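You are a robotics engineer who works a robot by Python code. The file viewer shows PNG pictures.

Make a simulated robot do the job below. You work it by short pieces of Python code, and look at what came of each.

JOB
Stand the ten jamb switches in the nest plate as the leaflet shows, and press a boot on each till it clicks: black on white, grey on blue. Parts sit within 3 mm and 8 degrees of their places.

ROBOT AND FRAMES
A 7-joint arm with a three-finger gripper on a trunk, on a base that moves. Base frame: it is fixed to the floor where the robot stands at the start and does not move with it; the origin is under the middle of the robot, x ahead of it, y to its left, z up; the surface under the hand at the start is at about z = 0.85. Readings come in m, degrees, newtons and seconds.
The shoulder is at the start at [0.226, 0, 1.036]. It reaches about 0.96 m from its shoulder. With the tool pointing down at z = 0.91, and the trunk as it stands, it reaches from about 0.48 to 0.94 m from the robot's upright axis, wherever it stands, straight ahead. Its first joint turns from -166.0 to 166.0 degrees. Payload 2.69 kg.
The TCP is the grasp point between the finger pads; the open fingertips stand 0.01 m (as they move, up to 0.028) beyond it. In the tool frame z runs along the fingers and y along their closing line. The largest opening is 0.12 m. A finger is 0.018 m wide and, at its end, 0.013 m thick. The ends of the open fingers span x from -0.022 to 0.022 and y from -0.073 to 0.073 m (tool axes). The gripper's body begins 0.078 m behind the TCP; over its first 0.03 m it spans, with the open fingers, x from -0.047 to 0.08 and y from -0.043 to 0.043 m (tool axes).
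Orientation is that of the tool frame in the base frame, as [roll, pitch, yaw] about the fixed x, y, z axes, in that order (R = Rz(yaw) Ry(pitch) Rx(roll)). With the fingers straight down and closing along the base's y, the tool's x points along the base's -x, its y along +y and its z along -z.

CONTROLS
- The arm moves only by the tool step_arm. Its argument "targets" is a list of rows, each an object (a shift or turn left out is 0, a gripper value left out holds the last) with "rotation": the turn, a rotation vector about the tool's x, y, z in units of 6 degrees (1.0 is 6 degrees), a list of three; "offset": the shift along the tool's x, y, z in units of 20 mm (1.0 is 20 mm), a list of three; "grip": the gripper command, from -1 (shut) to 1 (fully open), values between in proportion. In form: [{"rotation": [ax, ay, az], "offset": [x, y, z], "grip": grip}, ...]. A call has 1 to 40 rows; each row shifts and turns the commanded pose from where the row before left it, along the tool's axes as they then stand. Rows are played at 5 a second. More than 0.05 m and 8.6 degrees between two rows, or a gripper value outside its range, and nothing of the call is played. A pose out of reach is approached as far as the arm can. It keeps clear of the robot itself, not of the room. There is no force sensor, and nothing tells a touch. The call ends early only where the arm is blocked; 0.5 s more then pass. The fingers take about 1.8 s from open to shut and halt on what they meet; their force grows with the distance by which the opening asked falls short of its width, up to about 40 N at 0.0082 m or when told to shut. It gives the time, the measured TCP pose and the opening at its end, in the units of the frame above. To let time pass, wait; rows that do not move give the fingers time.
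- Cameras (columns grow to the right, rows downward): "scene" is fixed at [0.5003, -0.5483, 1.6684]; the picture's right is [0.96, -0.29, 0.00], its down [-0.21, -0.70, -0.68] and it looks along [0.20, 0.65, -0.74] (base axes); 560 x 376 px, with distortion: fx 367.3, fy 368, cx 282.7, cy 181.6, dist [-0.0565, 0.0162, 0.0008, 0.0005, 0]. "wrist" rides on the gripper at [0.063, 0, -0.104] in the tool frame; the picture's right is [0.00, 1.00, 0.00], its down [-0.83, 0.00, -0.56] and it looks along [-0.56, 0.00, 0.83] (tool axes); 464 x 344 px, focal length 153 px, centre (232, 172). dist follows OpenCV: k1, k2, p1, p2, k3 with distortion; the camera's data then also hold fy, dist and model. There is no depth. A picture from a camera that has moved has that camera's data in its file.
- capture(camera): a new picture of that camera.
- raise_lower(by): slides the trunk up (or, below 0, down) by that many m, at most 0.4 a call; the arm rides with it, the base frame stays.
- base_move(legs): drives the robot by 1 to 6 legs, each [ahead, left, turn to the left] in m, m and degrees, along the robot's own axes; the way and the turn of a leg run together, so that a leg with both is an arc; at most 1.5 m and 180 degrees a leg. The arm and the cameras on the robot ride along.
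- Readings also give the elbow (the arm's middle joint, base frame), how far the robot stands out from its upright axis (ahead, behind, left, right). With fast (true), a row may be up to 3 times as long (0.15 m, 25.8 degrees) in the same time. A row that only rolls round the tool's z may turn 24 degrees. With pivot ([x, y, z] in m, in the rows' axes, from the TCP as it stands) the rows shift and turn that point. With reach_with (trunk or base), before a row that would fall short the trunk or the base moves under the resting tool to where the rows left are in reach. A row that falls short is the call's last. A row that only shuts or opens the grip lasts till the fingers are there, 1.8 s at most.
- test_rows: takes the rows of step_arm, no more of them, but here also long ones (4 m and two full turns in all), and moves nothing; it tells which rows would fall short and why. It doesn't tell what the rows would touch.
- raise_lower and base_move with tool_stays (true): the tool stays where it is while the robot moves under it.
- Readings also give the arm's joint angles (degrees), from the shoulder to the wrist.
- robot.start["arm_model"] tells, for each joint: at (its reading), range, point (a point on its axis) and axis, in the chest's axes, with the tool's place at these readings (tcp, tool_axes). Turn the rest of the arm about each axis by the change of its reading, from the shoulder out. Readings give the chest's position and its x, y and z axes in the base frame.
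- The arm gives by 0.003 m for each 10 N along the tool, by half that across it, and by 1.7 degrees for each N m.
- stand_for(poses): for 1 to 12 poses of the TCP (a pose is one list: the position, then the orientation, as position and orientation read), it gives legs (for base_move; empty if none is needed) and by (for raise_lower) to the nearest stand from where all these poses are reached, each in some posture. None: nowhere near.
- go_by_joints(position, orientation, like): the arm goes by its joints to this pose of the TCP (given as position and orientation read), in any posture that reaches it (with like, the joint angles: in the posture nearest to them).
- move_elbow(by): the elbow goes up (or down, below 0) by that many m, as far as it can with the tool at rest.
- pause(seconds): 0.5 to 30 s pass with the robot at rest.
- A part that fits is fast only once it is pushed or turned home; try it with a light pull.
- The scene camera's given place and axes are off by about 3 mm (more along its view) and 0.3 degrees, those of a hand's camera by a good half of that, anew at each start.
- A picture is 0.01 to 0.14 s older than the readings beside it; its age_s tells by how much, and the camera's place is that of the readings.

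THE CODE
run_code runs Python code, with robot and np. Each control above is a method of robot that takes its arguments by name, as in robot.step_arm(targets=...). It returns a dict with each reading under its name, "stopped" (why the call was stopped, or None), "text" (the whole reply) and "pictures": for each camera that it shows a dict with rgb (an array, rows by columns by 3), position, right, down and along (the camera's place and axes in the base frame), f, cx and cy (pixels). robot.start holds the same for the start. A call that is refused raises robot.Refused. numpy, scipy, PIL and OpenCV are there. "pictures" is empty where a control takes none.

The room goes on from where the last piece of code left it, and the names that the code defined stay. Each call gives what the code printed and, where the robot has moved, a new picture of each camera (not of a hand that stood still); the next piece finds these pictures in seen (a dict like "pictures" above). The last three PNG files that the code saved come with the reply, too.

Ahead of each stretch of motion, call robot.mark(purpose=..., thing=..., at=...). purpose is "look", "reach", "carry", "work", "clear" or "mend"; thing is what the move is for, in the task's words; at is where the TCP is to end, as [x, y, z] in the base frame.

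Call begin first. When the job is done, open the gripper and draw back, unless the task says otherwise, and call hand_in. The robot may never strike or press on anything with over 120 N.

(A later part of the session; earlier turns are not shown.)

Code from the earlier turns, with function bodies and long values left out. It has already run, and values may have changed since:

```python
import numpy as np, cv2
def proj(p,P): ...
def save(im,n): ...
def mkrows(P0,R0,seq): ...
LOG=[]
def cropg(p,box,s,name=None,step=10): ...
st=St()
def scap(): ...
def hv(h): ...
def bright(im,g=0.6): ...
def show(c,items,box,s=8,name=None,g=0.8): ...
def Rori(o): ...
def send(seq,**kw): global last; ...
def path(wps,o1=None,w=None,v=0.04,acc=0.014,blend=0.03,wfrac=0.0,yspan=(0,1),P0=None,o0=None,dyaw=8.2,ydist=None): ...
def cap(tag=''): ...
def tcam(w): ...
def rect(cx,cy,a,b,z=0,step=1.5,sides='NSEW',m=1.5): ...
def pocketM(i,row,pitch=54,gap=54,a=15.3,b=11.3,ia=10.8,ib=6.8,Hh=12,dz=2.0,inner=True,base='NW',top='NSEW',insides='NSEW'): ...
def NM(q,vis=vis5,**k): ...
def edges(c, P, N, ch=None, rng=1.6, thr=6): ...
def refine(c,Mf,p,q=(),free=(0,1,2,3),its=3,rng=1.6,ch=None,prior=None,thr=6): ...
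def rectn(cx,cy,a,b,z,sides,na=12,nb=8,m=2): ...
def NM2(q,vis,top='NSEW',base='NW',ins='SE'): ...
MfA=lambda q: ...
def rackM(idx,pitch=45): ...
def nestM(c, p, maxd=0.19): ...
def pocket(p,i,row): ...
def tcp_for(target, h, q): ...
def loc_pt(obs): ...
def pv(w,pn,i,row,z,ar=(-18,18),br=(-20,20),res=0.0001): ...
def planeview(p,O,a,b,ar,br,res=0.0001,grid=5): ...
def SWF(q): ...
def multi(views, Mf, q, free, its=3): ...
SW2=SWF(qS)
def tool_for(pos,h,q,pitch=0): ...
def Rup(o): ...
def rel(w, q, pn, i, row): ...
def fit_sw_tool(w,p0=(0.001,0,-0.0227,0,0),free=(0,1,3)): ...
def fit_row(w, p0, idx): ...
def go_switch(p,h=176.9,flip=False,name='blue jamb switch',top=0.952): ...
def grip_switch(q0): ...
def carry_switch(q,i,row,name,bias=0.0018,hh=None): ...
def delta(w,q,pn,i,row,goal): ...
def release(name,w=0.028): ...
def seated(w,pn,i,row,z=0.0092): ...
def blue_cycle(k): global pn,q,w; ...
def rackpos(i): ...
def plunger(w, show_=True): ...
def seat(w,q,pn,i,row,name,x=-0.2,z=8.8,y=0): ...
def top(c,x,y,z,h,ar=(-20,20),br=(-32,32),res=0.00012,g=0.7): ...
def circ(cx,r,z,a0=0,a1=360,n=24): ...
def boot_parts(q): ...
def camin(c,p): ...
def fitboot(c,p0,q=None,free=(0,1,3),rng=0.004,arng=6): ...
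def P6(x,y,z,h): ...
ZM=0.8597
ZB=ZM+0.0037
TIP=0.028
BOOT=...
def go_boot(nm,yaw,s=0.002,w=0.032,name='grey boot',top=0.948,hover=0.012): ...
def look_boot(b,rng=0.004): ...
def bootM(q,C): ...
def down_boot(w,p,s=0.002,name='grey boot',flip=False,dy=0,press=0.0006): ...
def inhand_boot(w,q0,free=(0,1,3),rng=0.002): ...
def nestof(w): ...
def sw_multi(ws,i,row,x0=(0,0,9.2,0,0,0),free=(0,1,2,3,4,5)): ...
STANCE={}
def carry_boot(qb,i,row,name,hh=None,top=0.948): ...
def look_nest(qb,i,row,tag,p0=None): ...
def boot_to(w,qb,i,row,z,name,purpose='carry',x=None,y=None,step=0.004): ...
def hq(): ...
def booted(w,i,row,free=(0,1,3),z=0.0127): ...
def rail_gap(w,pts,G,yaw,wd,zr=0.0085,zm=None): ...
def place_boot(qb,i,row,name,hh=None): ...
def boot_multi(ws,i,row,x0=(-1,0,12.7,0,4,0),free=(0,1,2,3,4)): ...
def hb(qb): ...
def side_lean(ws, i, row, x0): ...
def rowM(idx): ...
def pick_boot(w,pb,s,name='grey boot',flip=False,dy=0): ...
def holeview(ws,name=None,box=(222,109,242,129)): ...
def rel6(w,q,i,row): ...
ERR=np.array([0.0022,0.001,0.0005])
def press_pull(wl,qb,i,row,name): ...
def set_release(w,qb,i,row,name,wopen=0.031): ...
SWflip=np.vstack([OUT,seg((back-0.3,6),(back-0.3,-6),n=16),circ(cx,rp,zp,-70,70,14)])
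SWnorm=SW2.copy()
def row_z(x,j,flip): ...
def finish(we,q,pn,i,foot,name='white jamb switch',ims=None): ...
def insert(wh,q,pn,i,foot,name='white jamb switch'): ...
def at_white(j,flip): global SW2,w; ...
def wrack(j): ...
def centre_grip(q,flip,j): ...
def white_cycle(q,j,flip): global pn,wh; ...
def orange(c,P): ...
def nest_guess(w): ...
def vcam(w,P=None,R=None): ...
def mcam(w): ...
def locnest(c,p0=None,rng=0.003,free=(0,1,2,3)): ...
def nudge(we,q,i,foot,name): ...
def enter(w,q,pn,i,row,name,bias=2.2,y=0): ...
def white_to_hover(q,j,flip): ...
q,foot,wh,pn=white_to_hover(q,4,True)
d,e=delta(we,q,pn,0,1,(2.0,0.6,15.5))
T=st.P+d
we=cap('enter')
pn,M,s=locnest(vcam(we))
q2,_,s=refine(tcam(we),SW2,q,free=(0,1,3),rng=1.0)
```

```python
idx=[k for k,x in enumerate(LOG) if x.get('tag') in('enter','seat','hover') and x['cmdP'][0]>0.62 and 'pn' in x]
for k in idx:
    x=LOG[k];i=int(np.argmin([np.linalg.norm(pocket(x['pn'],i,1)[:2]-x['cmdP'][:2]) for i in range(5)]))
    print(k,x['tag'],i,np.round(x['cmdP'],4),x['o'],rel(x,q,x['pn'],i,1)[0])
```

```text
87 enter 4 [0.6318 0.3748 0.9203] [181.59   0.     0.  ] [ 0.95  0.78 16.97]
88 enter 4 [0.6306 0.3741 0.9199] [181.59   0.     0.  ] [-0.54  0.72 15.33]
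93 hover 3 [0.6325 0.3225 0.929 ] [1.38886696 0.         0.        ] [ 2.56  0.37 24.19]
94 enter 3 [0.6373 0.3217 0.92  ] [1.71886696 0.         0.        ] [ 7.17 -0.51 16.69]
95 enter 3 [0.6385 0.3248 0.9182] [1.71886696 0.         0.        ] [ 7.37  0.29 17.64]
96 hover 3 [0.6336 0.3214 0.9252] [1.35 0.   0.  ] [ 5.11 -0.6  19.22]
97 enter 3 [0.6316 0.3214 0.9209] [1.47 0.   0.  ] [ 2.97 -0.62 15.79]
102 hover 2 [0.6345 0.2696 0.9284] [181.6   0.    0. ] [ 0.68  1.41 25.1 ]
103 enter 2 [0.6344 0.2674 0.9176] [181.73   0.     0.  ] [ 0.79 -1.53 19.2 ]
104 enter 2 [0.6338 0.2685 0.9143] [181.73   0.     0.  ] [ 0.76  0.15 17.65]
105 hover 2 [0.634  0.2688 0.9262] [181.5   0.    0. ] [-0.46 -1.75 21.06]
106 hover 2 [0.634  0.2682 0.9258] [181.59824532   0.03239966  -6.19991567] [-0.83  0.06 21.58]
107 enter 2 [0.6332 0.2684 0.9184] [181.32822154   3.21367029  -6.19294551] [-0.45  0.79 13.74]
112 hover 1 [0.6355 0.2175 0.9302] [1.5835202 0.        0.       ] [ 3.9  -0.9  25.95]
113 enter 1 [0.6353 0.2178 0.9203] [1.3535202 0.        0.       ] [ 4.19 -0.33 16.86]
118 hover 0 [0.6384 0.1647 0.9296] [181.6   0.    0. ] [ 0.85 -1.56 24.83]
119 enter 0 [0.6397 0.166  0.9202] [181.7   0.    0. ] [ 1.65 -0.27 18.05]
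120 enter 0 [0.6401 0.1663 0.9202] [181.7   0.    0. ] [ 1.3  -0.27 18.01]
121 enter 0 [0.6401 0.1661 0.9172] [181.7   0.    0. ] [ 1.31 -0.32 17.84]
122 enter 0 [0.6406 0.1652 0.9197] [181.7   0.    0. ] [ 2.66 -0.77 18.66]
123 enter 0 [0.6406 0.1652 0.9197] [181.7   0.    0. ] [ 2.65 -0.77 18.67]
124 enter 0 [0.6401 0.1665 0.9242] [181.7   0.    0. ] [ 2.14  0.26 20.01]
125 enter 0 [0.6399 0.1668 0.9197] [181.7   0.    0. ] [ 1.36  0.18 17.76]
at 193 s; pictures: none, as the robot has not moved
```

```python
save(np.hstack([bright(cropg(LOG[k],(212,112,252,185),9),0.8) for k in (87,88,107,125)]),'a.png')
save(np.hstack([bright(cropg(LOG[k],(212,112,252,185),9),0.8) for k in (118,119,122,124)]),'b.png')
```

```text
at 193 s; pictures: a.png, b.png
```

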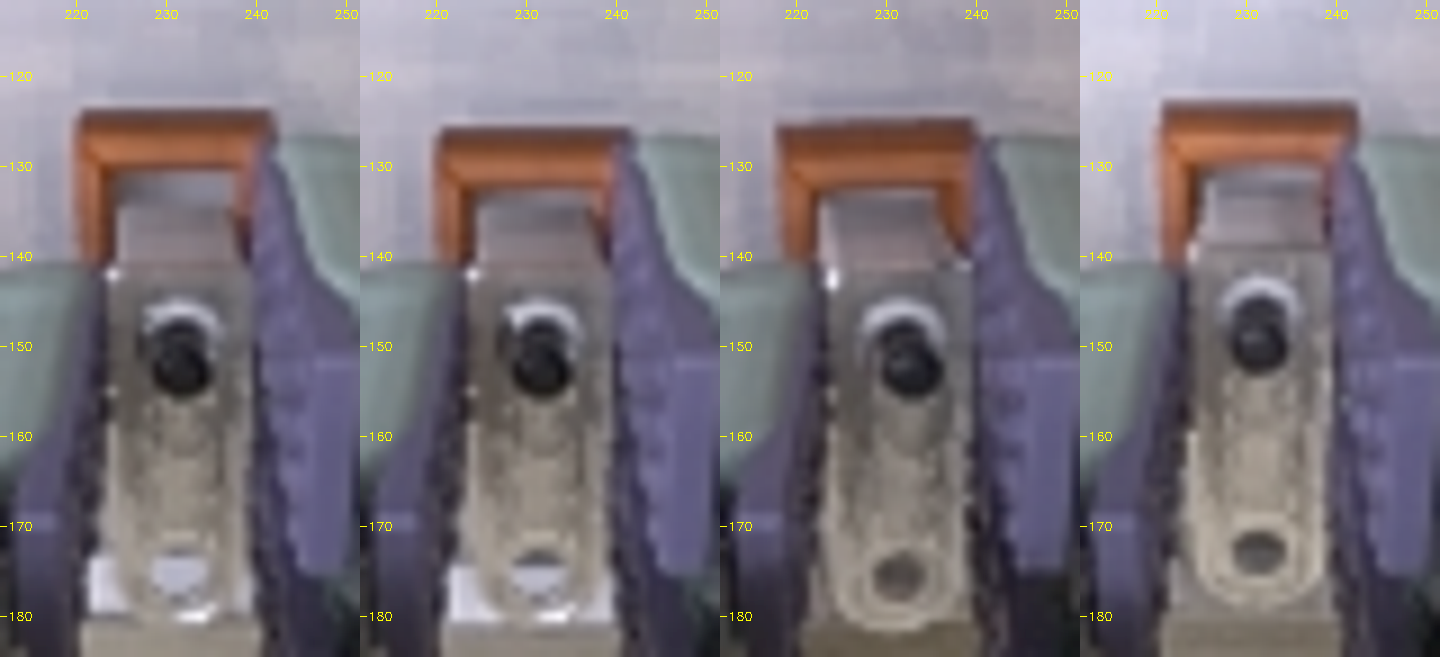

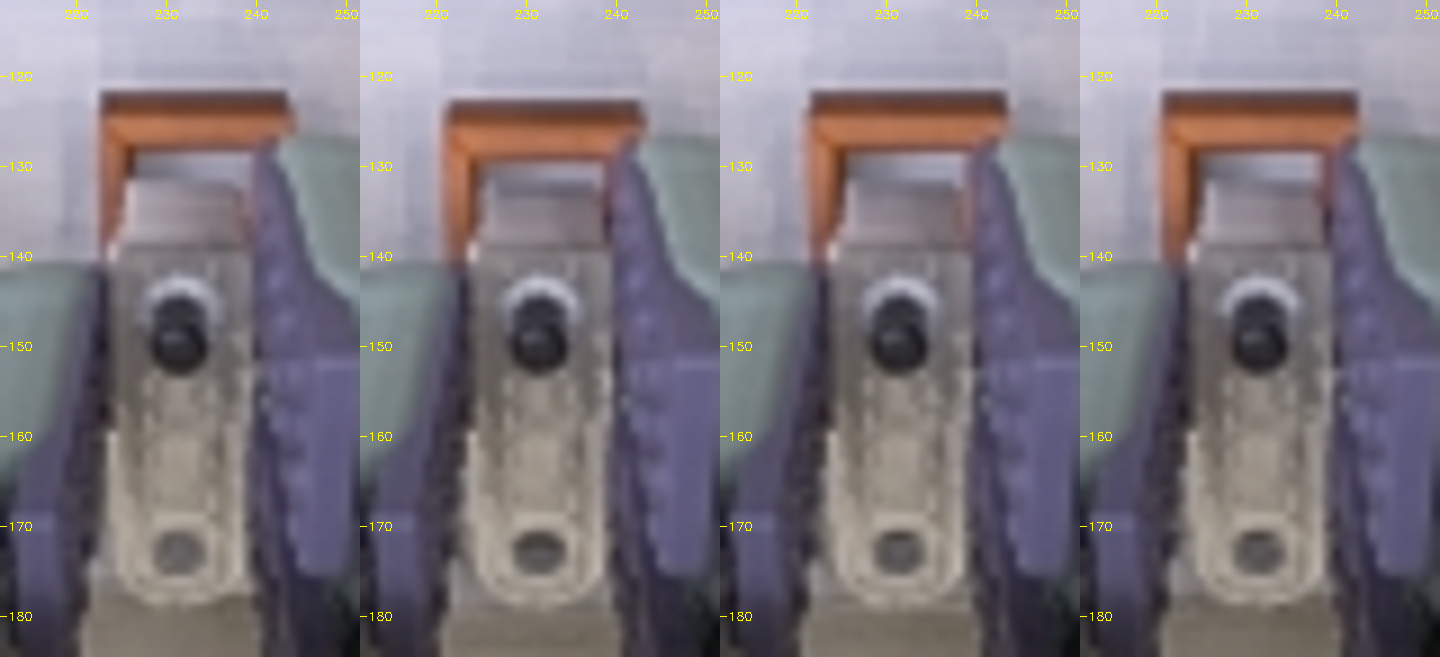

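```python
save(bright(cropg(we,(215,110,400,190),7),0.8),'a.png')
save(np.hstack([bright(cropg(LOG[k],(212,112,252,190),9),0.8) for k in (94,97,98,113)]),'b.png')
```

```text
at 193 s; pictures: a.png, b.png
```

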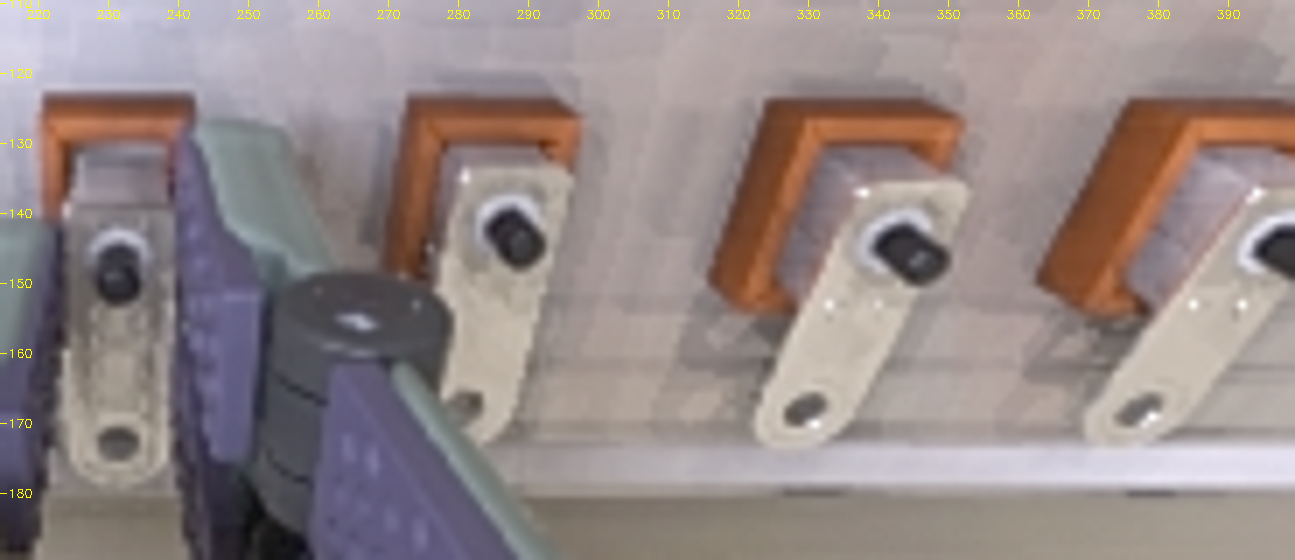

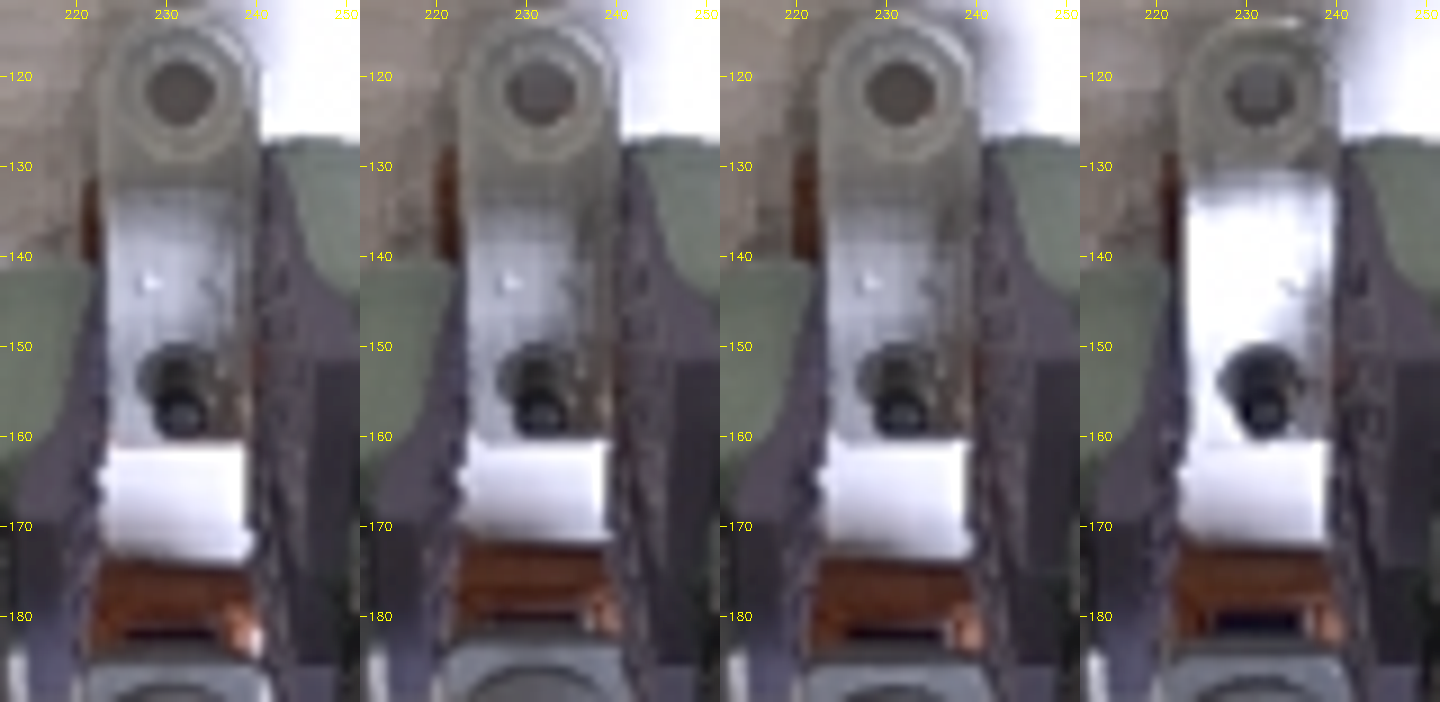

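```python
T=st.P+np.array([-0.0016,0.0,0.0])
robot.mark(purpose='mend',thing='white jamb switch',at=T.tolist())
send([(st.P+[-0.0008,0,0.0005],st.o,None),(T,st.o,None)])
we=cap('enter');pn,M,s=locnest(vcam(we));we['pn']=pn;print(pn,s,rel(we,q,pn,0,1))
q2,_,s=refine(tcam(we),SW2,q,free=(0,1,3),rng=1.0);print('in hand',np.round(q2*[1000,1000,1000,1,1,1],2),s)
save(np.hstack([bright(cropg(x,(212,112,252,190),9),0.8) for x in (LOG[125],we)]),'a.png')
```

```text
t 194.1 cmd [0.6383 0.1668 0.9197] [181.7   0.    0. ] err mm [0.8 1.5 4.4] deg [ 0.1 -0.1 -0.2] w 0.0151 j [60.8, 98.9, -73.5, 127.3, -72.8, 97.4, -112.5] 
[  0.58308751   0.16543071   0.87966592 181.50536844   0.           0.        ] (np.float64(0.8), np.float64(0.1)) (array([-0.17,  0.24, 16.29]), array([ 0.  ,  0.  , -0.11]))
in hand [  2.05   0.42 -23.77 180.66   0.     0.  ] (np.float64(0.20241308071384334), np.float64(0.8389261744966443))
at 194 s; pictures: scene, wrist, a.png
```

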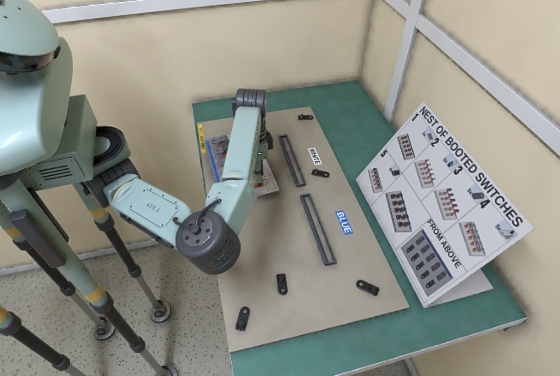

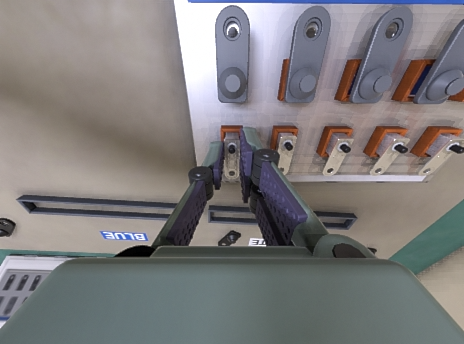

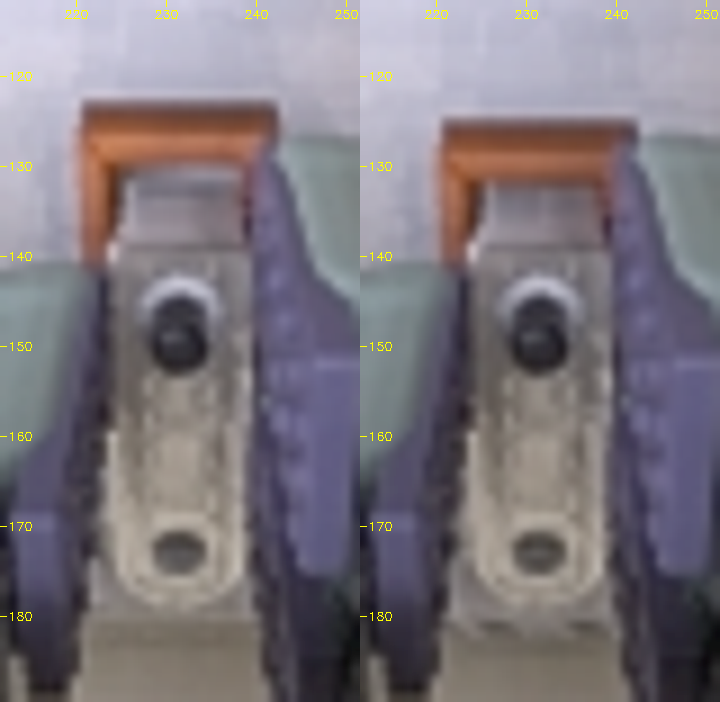

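```python
d,e=delta(we,q,pn,0,1,(-0.6,0.3,12.8));T=st.P+d*[1,1,0]+[0,0,-0.003];print(d)
robot.mark(purpose='carry',thing='white jamb switch',at=T.tolist())
send([(st.P+d*[1,1,0]+[0,0,-0.001],st.o,None),(T,st.o,None)])
we=cap('enter');pn,M,s=locnest(vcam(we));we['pn']=pn;print(pn,s,rel(we,q,pn,0,1))
q2,_,s=refine(tcam(we),SW2,q,free=(0,1,3),rng=1.0);print('in hand',np.round(q2*[1000,1000,1000,1,1,1],2),s)
if rel(we,q,pn,0,1)[0][2]<14.0:
    finish(we,q,pn,0,-0.5)
else:
    save(np.hstack([bright(cropg(x,(212,112,252,190),9),0.8) for x in (LOG[125],we)]),'a.png')
```

```text
[-0.00043143  0.00004868 -0.00349   ]
t 194.8 cmd [0.6379 0.1669 0.9167] [181.7   0.    0. ] err mm [-0.1  1.5  2.1] deg [ 0.3   0.01 -0.3 ] w 0.0151 j [60.9, 98.6, -73.8, 127.5, -73.2, 97.2, -112.5] 
[  0.58321104   0.16553398   0.87979016 181.56483092   0.           0.        ] (np.float64(0.81), np.float64(0.1)) (array([-0.73,  0.14, 13.17]), array([ 0.  ,  0.  , -0.16]))
in hand [  1.71   0.45 -23.77 180.9    0.     0.  ] (np.float64(0.2225306878137174), np.float64(0.8389261744966443))
t 195.8 cmd [0.6383 0.167  0.9125] [181.7   0.    0. ] err mm [1.1 1.6 5.5] deg [ 0.3   0.11 -0.3 ] w 0.0151 j [60.9, 98.4, -74.1, 127.4, -73.3, 97.1, -112.6] 
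nest [  0.58361077   0.16572018   0.87646374 181.59907547   0.           0.        ] (np.float64(0.86), np.float64(0.1)) 251
rel (array([-0.7 ,  0.04, 12.23]), array([ 0. ,  0. , -0.2]))
in hand [  1.83   0.47 -23.77 180.88   0.     0.  ] (np.float64(0.20803486124640938), np.float64(0.8053691275167785))
Traceback (most recent call last):
  File "code97", line 7, in <module>
    finish(we,q,pn,0,-0.5)
    ~~~~~~^^^^^^^^^^^^^^^^
  File "code71", line 10, in finish
    assert rel(ws,q,pn,i,1)[0][2]<11.8 and abs(q3[0]-q[0])<0.001
           ^^^^^^^^^^^^^^^^^^^^^^^^^^^^^^^^^^^^^^^^^^^^^^^^^^^^^
AssertionError
at 196 s; pictures: scene, wrist, a.png
```

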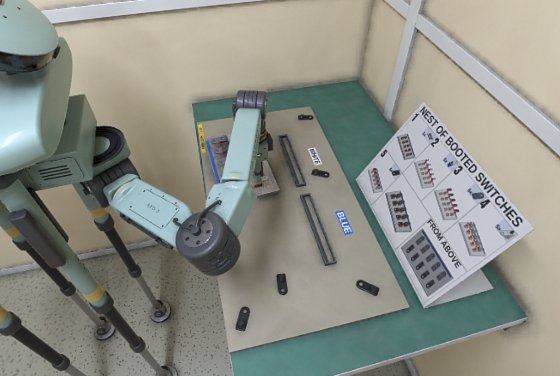

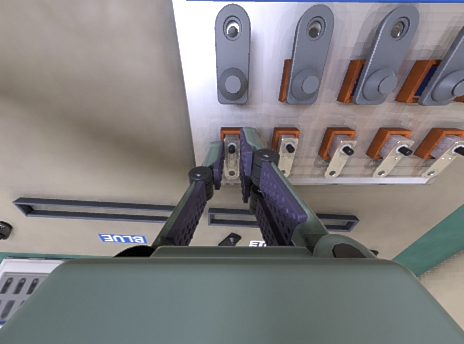

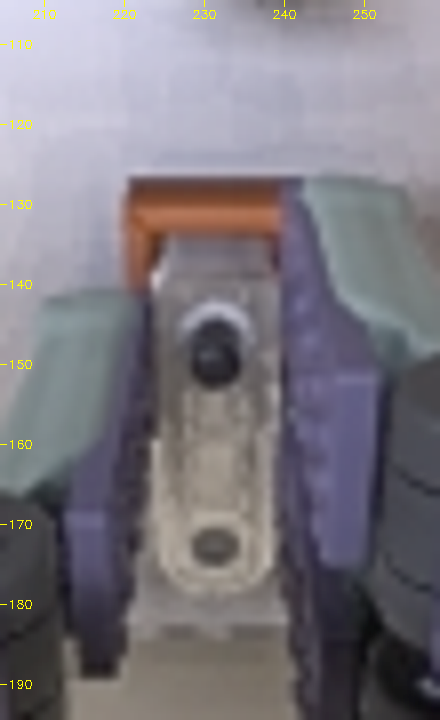

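```python
release('white jamb switch',0.029);wr=cap('rel');wr['pn']=locnest(vcam(wr))[0];print(wr['pn'])
save(bright(cropg(wr,(205,110,400,195),7),0.8),'a.png')
print(STANCE)
```

```text
t 197.0 cmd [0.6383 0.167  0.9125] [181.7   0.    0. ] err mm [1.2 2.  1. ] deg [ 0.19  0.31 -0.3 ] w 0.0289 j [60.9, 98.2, -74.5, 127.6, -73.7, 96.9, -112.6] 
[  0.58307566   0.16568872   0.88044149 181.63644439   0.           0.        ]
{(0, 0): array([-0.28,  0.05,  8.84,  1.18, -0.69,  0.  ]), (1, 0): array([1.22, 0.27, 8.83, 0.2 , 4.08, 0.  ]), (2, 0): array([ 0.67, -0.56,  9.63, -0.29, -0.69,  0.  ]), (3, 0): array([1.6, 0.4, 9.2, 0. , 5. , 0. ]), (4, 0): array([-0.24,  0.59,  9.2 , -0.84, -1.5 ,  0.  ])}
at 197 s; pictures: scene, wrist, a.png
```

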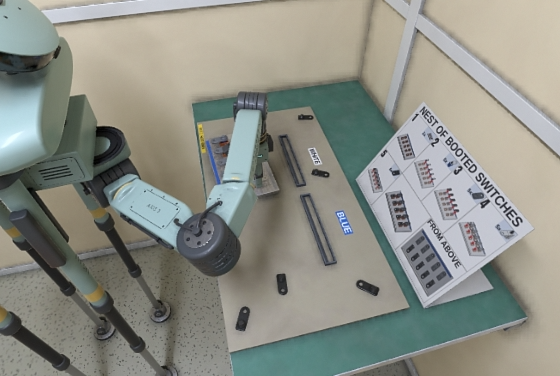

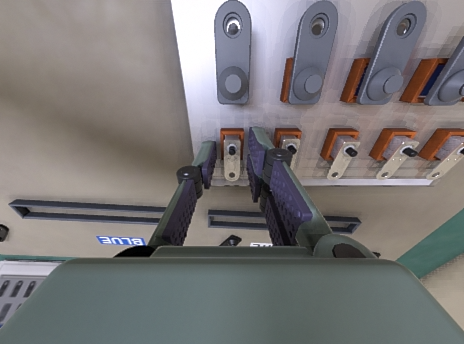

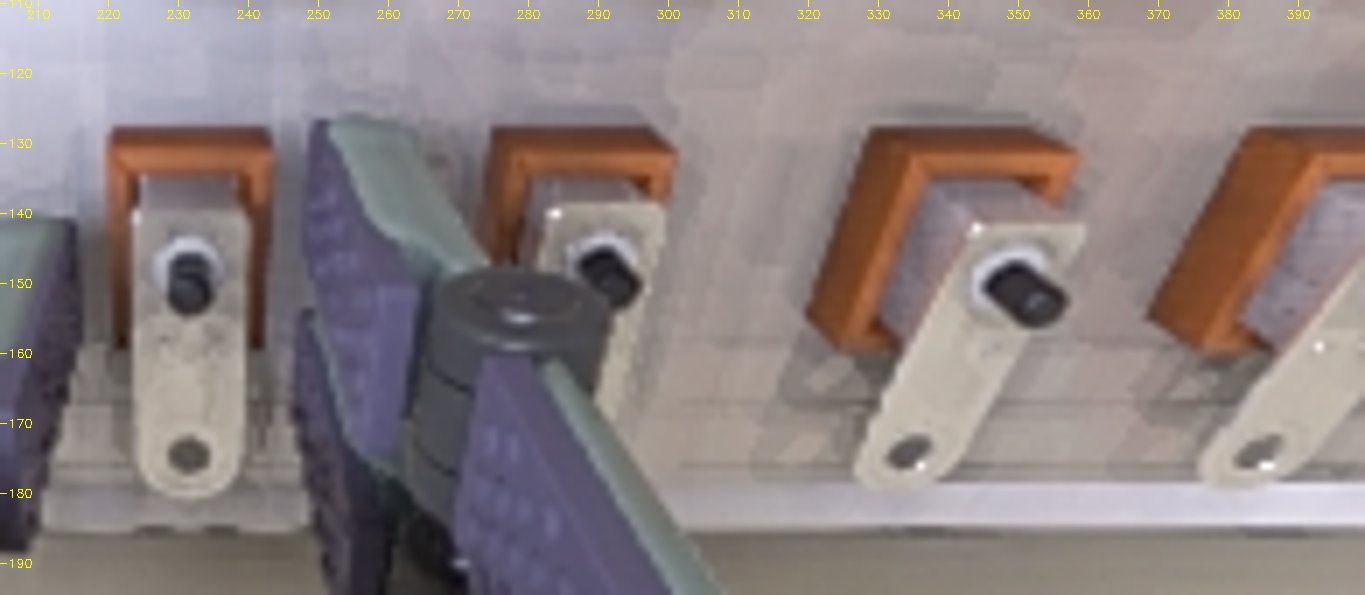

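```python
for i in range(5):
    ws=[wr] if i==0 else [wr,LOG[118],LOG[125]]
    try: print(i,sw_multi(ws,i,1),sw_multi(ws,i,1,free=(0,1,2,3,4)))
    except Exception as e: print(i,e)
print(BOOT)
```

```text
0 [-0.08 -0.14  9.82 -0.15 -2.47  0.21] [-0.09 -0.14  9.85 -0.16 -2.42  0.  ]
1 [-1.52 -1.24 11.64 -1.78 -2.1  -0.16] [-1.49 -1.21 11.58 -1.79 -2.09  0.  ]
2 [ 0.51 -0.82 10.76 -0.54  3.22 -0.57] [ 0.79 -0.38 10.23 -0.77  3.03  0.  ]
3 [ 1.44 -0.15  9.28 -2.37  3.65  0.4 ] [ 1.24 -0.63  9.67 -2.06  3.82  0.  ]
4 [ 1.04 -1.16 10.09 -3.27  3.89  1.47] [ 0.53 -3.11 11.24 -1.48  4.61  0.  ]
{'G1': array([ 0.8067,  0.033 ,  0.8634, 77.7   ,  0.    ,  0.    ]), 'G2': array([  0.8305,  -0.0697,   0.8634, 181.6   ,   0.    ,   0.    ]), 'G3': array([ 0.7183, -0.2255,  0.8634, 53.4   ,  0.    ,  0.    ]), 'G4': array([  0.881 ,   0.2442,   0.8634, 232.8   ,   0.    ,   0.    ]), 'G5': array([  0.818 ,   0.3465,   0.8634, -68.8   ,   0.    ,   0.    ]), 'K3': array([  0.8221,  -0.2259,   0.8634, 134.9   ,   0.    ,   0.    ]), 'K4': array([  0.82631489,   0.1758169 ,   0.8634    , -33.46262657,   0.        ,   0.        ]), 'K5': array([  0.8723547 ,   0.45002633,   0.8634    , -15.00889296,   0.        ,   0.        ])}
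at 197 s; pictures: none, as the robot has not moved
```

```python
g3v=[x for x in LOG if x.get('tag')=='boot' and x['cmdP'][1]<-0.2];print(len(g3v))
ims=[]
for nm,(x,y,h) in {'K1':(0.504,-0.221,62),'K2':(0.624,-0.139,-98),'K3':(0.8221,-0.2259,134.9)}.items():
    for w in [g3v[0],g3v[-1]]:
        c=mcam(w)
        u=proj(c,np.array([[x,y,ZB]]))[0]
        if not(15<u[0]<450 and 15<u[1]<250): print(nm,'out',u);continue
        p,M,s=fitboot(c,P6(x,y,ZB,h),rng=0.008,arng=6);print(nm,np.round(p,4),s,u)
        u=u.astype(int);ims.append(cv2.resize(show(c,[(M,p)],(max(0,u[0]-35),max(0,u[1]-35),max(0,u[0]-35)+70,max(0,u[1]-35)+70),5),(350,350)))
save(np.hstack(ims),'a.png')
sc=scap()
save(cv2.resize(seen['scene']['rgb'][90:370,190:440],None,fx=4,fy=4,interpolation=cv2.INTER_CUBIC),'b.png')
```

```text
2
K1 [ 0.5057 -0.2189  0.8634 61.8208  0.      0.    ] (np.float64(0.1873697566547019), np.float64(0.9897959183673469)) [112.42887357 225.64304642]
K1 [ 0.5068 -0.2176  0.8634 61.5327  0.      0.    ] (np.float64(0.19393074647296132), np.float64(0.9897959183673469)) [106.54297312 235.20777938]
K2 [  0.623   -0.1361   0.8634 -99.5948   0.       0.    ] (np.float64(0.19972276381731685), np.float64(0.9320388349514563)) [ 99.790858   134.22819902]
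K2 [  0.6242  -0.1347   0.8634 -99.4795   0.       0.    ] (np.float64(0.18158077937459205), np.float64(0.9223300970873787)) [ 86.97404525 142.38689574]
K3 [  0.823   -0.2278   0.8634 134.8066   0.       0.    ] (np.float64(0.19784524319302185), np.float64(0.8646616541353384)) [340.63176595  74.77578785]
K3 [  0.8237  -0.2267   0.8634 134.7379   0.       0.    ] (np.float64(0.20363204286370445), np.float64(0.849624060150376)) [346.44215131  74.55611146]
at 197 s; pictures: b.png
```

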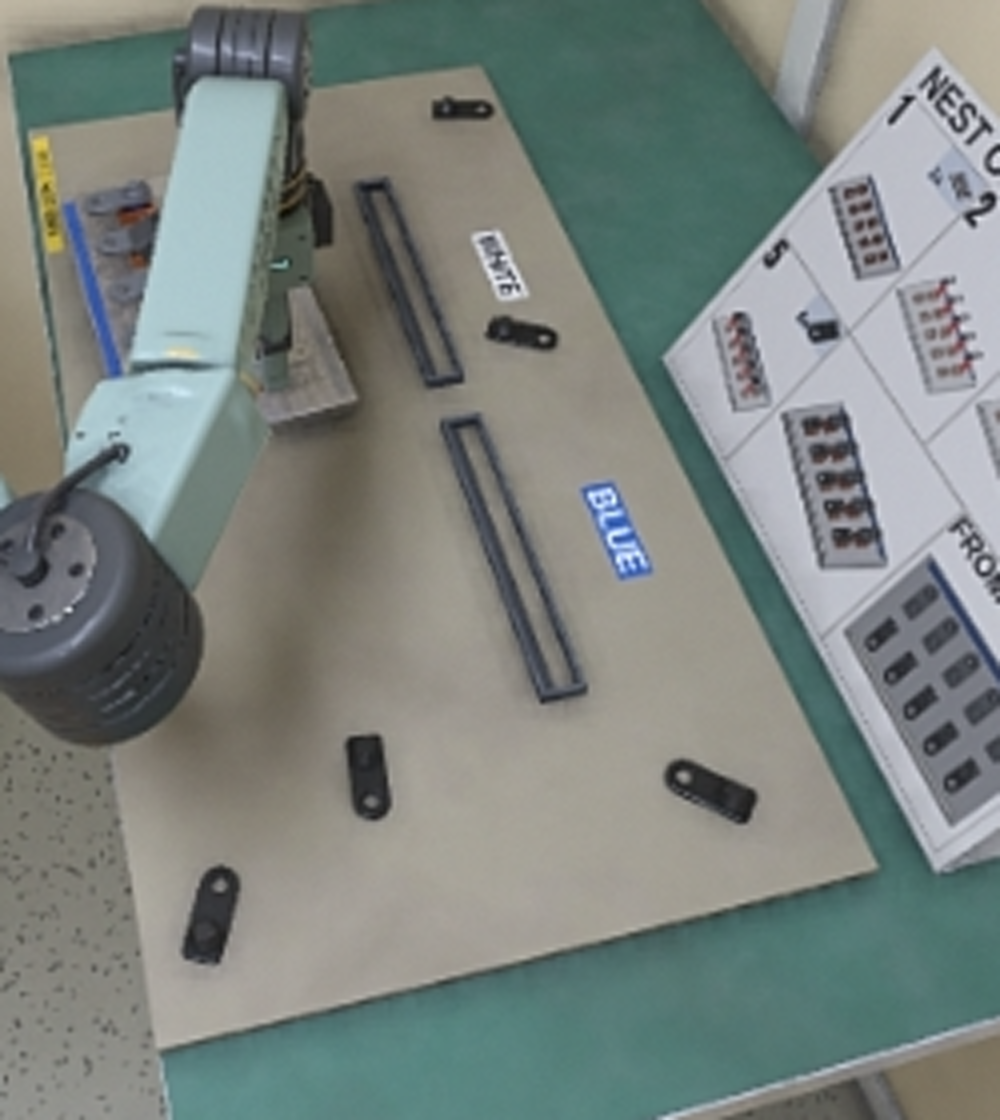

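```python
BOOT['K1']=P6(0.5062,-0.2182,ZB,61.7);BOOT['K2']=P6(0.6236,-0.1354,ZB,-99.5);BOOT['K3']=P6(0.8228,-0.2268,ZB,134.8)
for k in range(88,len(LOG)):
    x=LOG[k];print(k,x.get('tag'),np.round(x['cmdP'],3),np.round(x['o'],0),'pn' in x,end=' | ')
print()
print(SW2 is SWflip, SW2 is SWnorm)
b=BOOT['K3'];G=np.r_[(b[:3]+hv(b[3])*0.002)[:2],ZM+TIP+0.012]-ERR
seq=path([[st.P[0],st.P[1],0.948],[G[0],G[1],0.948],G],(134.8,0),blend=[0.014,0.025],ydist=(0.024,0.02))
print(len(seq));r=robot.test_rows(targets=mkrows(st.P,st.R,[(p,Rori(o),None) for p,o,w in seq]));print(r['text'])
```

```text
88 enter [0.631 0.374 0.92 ] [182.   0.   0.] True | 89 seat [0.629 0.373 0.913] [182.   0.   0.] False | 90 rel [0.629 0.373 0.913] [182.   0.   0.] True | 91 atsw [0.769 0.296 0.902] [177.   4.   0.] False | 92 grip [0.769 0.296 0.902] [177.   4.   0.] False | 93 hover [0.632 0.323 0.929] [1. 0. 0.] True | 94 enter [0.637 0.322 0.92 ] [2. 0. 0.] True | 95 enter [0.638 0.325 0.918] [2. 0. 0.] True | 96 hover [0.634 0.321 0.925] [1. 0. 0.] True | 97 enter [0.632 0.321 0.921] [1. 0. 0.] True | 98 seat [0.629 0.322 0.913] [1. 0. 0.] False | 99 rel [0.629 0.322 0.913] [1. 0. 0.] True | 100 atsw [0.766 0.251 0.902] [-3. -4.  0.] False | 101 grip [0.766 0.251 0.902] [-3. -4.  0.] False | 102 hover [0.634 0.27  0.928] [182.   0.   0.] True | 103 enter [0.634 0.267 0.918] [182.   0.   0.] True | 104 enter [0.634 0.269 0.914] [182.   0.   0.] True | 105 hover [0.634 0.269 0.926] [182.   0.   0.] True | 106 hover [0.634 0.268 0.926] [182.   0.  -6.] True | 107 enter [0.633 0.268 0.918] [181.   3.  -6.] True | 108 seat [0.631 0.268 0.912] [181.   3.  -6.] False | 109 rel [0.631 0.268 0.912] [181.   3.  -6.] False | 110 atsw [0.764 0.206 0.902] [177.   4.   0.] False | 111 grip [0.764 0.206 0.902] [177.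   4.   0.] False | 112 hover [0.635 0.217 0.93 ] [2. 0. 0.] True | 113 enter [0.635 0.218 0.92 ] [1. 0. 0.] True | 114 seat [0.632 0.218 0.913] [1. 0. 0.] False | 115 rel [0.632 0.218 0.913] [1. 0. 0.] True | 116 atsw [0.761 0.161 0.902] [-3. -4.  0.] False | 117 grip [0.761 0.161 0.902] [-3. -4.  0.] False | 118 hover [0.638 0.165 0.93 ] [182.   0.   0.] True | 119 enter [0.64  0.166 0.92 ] [182.   0.   0.] True | 120 enter [0.64  0.166 0.92 ] [182.   0.   0.] True | 121 enter [0.64  0.166 0.917] [182.   0.   0.] True | 122 enter [0.641 0.165 0.92 ] [182.   0.   0.] True | 123 enter [0.641 0.165 0.92 ] [182.   0.   0.] True | 124 enter [0.64  0.166 0.924] [182.   0.   0.] True | 125 enter [0.64  0.167 0.92 ] [182.   0.   0.] True | 126 enter [0.638 0.167 0.92 ] [182.   0.   0.] True | 127 enter [0.638 0.167 0.917] [182.   0.   0.] True | 128 seat [0.638 0.167 0.912] [182.   0.   0.] False | 129 rel [0.638 0.167 0.912] [182.   0.   0.] True | 
True False
15
every row is in reach
at 197 s; pictures: scene, wrist
```

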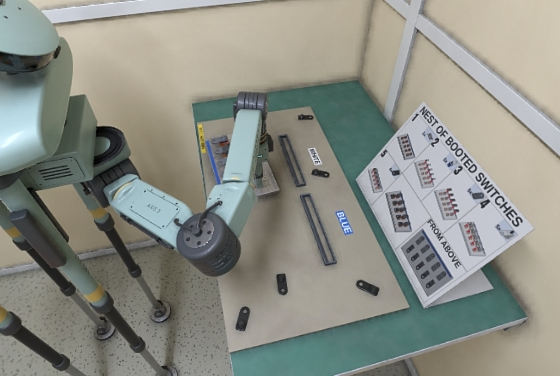

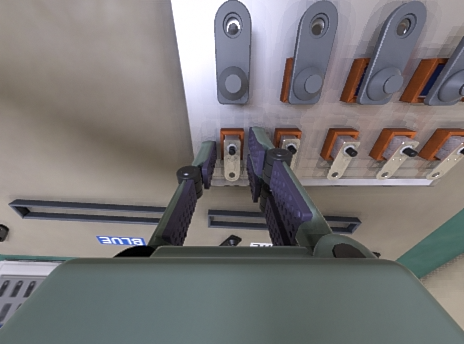

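```python
SW2=SWnorm
V={1:[115,118,125],2:[112,115,118,129],3:[99,102,112,115,118],4:[90,93,99,102,106]}
for i,ks in V.items():
    try: print(i,sw_multi([LOG[k] for k in ks],i,1),sw_multi([LOG[k] for k in ks],i,1,free=(0,1,3,4)))
    except Exception as e: print(i,e)
w,pb=go_boot('K3',134.8,s=0.002,w=0.032,name='black boot')
```

```text
1 [ 0.39 -0.05  8.56 -0.5  -1.23 -0.97] [ 0.36 -0.22  9.2  -0.08  0.14  0.  ]
2 [ 1.82  0.73  8.73 -0.29  3.11  0.36] [1.87 0.45 9.2  0.32 4.09 0.  ]
3 [ 1.81 -0.34  9.31 -0.13  4.82  0.42] [ 1.82 -0.3   9.2  -0.23  4.55  0.  ]
4 [ 1.62 -0.37  8.3  -0.35  3.22  0.22] [ 1.69 -0.64  9.2   0.17  5.05  0.  ]
t 200.4 cmd [ 0.8192 -0.2264  0.8992] [134.8   0.    0. ] err mm [ 0.8 -0.1  1.1] deg [ 0.   0.  -0.1] w 0.0289 j [63.8, 97.8, -86.3, 58.9, -85.1, 97.1, -139.1] 
boot [  0.8221  -0.2279   0.8629 134.5908   0.       0.    ] (np.float64(0.1485427852509322), np.float64(0.9485294117647058)) free z [  0.8223  -0.2281   0.8619 134.5445   0.       0.    ] in tool [ -3.16  -1.02 -36.28]
at 200 s; pictures: scene, wrist, a.png
```

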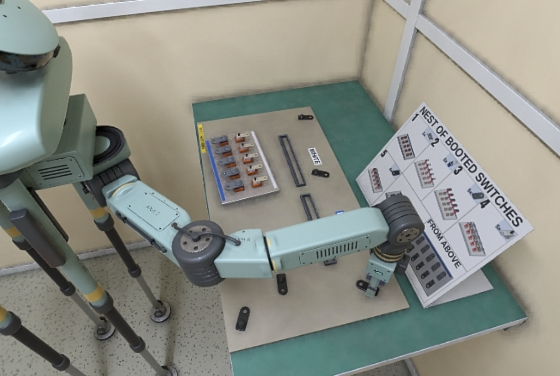

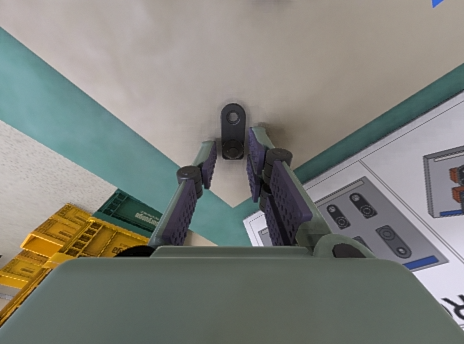

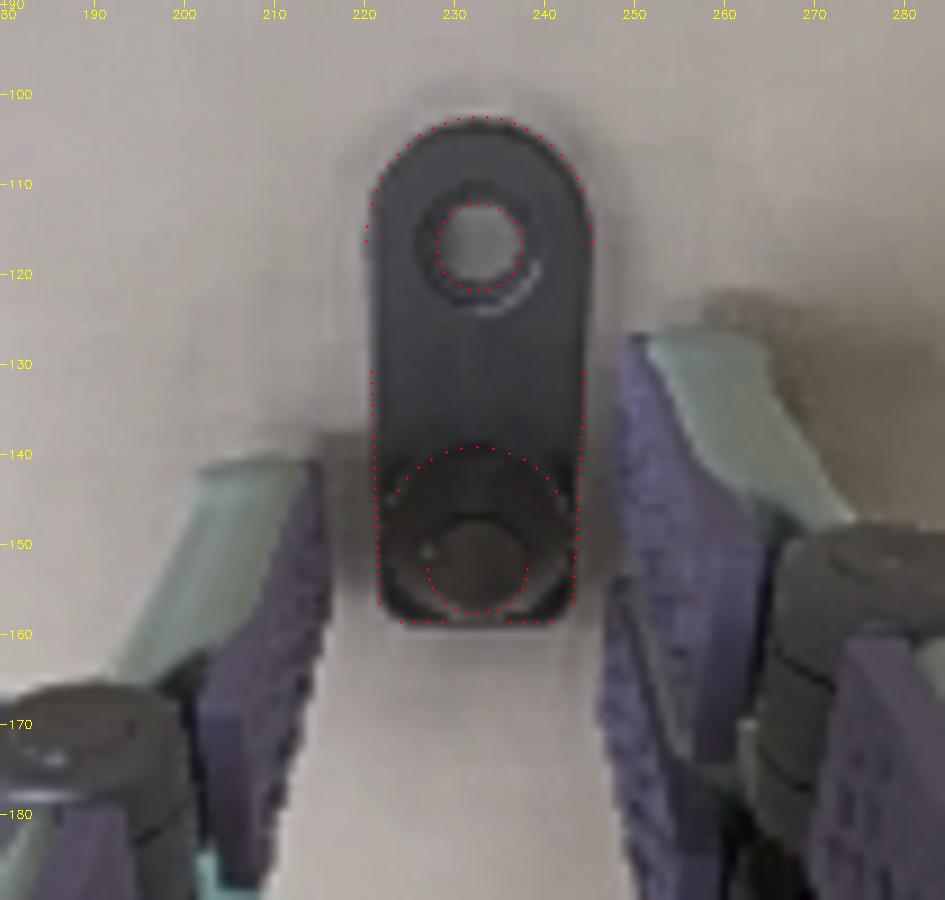

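```python
STANCE[(0,1)]=np.array([-0.05,-0.1,9.3,0,-1.5,0]);STANCE[(1,1)]=np.array([0.3,-0.2,9.2,-0.1,0,0]);STANCE[(2,1)]=np.array([1.8,0.4,9.2,0.1,4,0])
STANCE[(3,1)]=np.array([1.8,-0.3,9.2,-0.2,4.6,0]);STANCE[(4,1)]=np.array([1.7,-0.5,9.2,0,4.6,0])
qb=pick_boot(w,pb,0.0015,name='black boot',flip=False);print(qb)
```

```text
t 201.5 cmd [ 0.8211 -0.2268  0.8866] [134.6   0.    0. ] err mm [1.5 2.4 0.2] deg [ 0.07 -0.07 -0.09] w 0.0289 j [63.6, 96.9, -86.9, 58.8, -85.6, 96.2, -138.8] 
boot [  0.8216  -0.2285   0.8631 134.0708   0.       0.    ] (np.float64(0.18877669981922232), np.float64(0.9117647058823529)) free z [  0.8217  -0.2285   0.8626 134.1366   0.       0.    ] in tool [ -1.51   0.79 -23.51]
t 202.5 cmd [ 0.8211 -0.2268  0.8866] [134.6   0.    0. ] err mm [1.5 2.5 0.3] deg [ 0.07 -0.07 -0.09] w 0.0232 j [63.6, 96.9, -86.9, 58.8, -85.6, 96.2, -138.8] 
in hand [ -1.54   0.01 -23.51  -0.52   0.     0.  ] (np.float64(0.19766912834421851), np.float64(0.9111111111111111))
[-0.00153659  0.0000058  -0.02350795 -0.51548203  0.          0.        ]
at 203 s; pictures: scene, wrist, a.png, c.png
```

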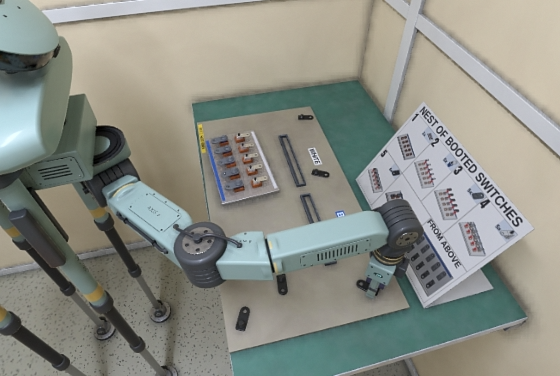

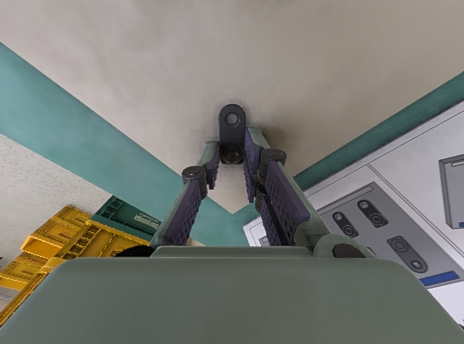

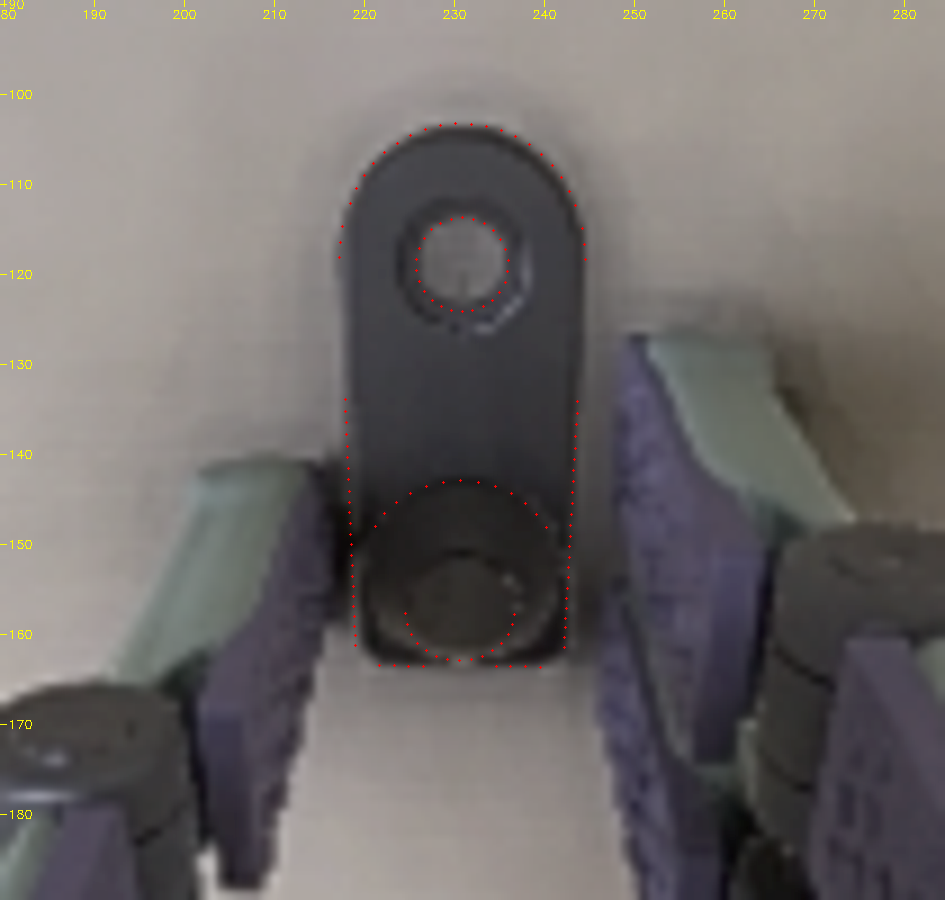

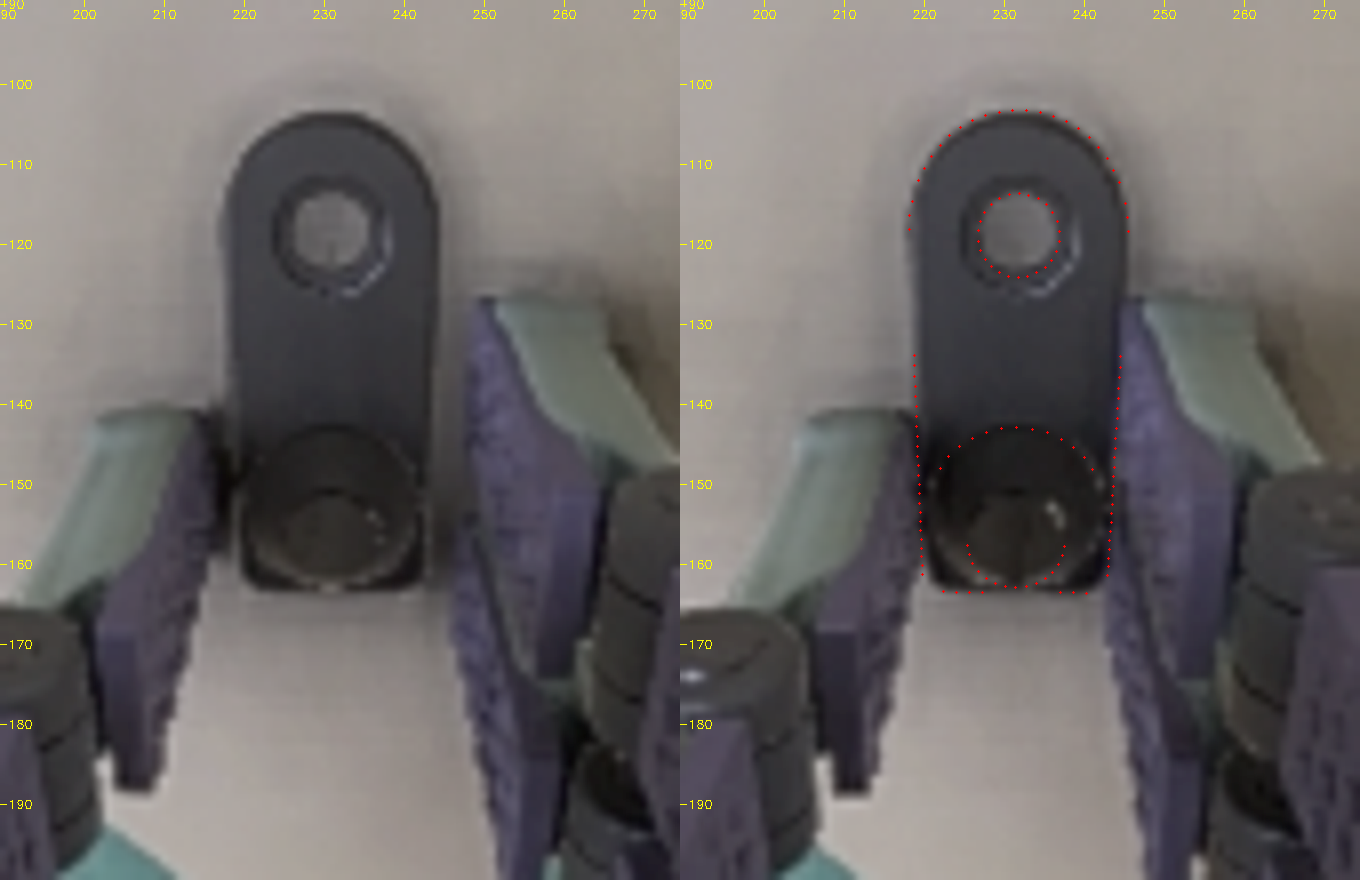

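```python
qb[3]=-0.2;qb[1]=-0.0001
wh=carry_boot(qb,2,1,'black boot')
print(rel6(wh,qb,2,1))
show(vcam(wh),[(wh['M'],wh['pn'])],(120,95,345,215),6,'a.png')
```

```text
t 207.0 cmd [0.6312 0.27   0.931 ] [1.6 0.  0. ] err mm [0.6 2.  2.6] deg [-0.01  0.2  -0.15] w 0.0232 j [45.3, 107.8, -77.0, 123.7, -68.0, 90.6, 79.1] 
in hand [ -1.53   0.06 -23.51  -0.42   0.     0.  ] (np.float64(0.2976204451015041), np.float64(0.9333333333333333))
nest [  0.5817   0.1632   0.8805 181.3631   0.       0.    ] (np.float64(0.6), np.float64(0.1)) 178 rel (array([-3.25,  0.45, 26.97]), array([ 0.  ,  0.  , -0.01]))
(array([-3.18,  0.36, 26.9 ]), array([ 0.08,  0.14, -0.04]))
at 207 s; pictures: scene, wrist, a.png
```

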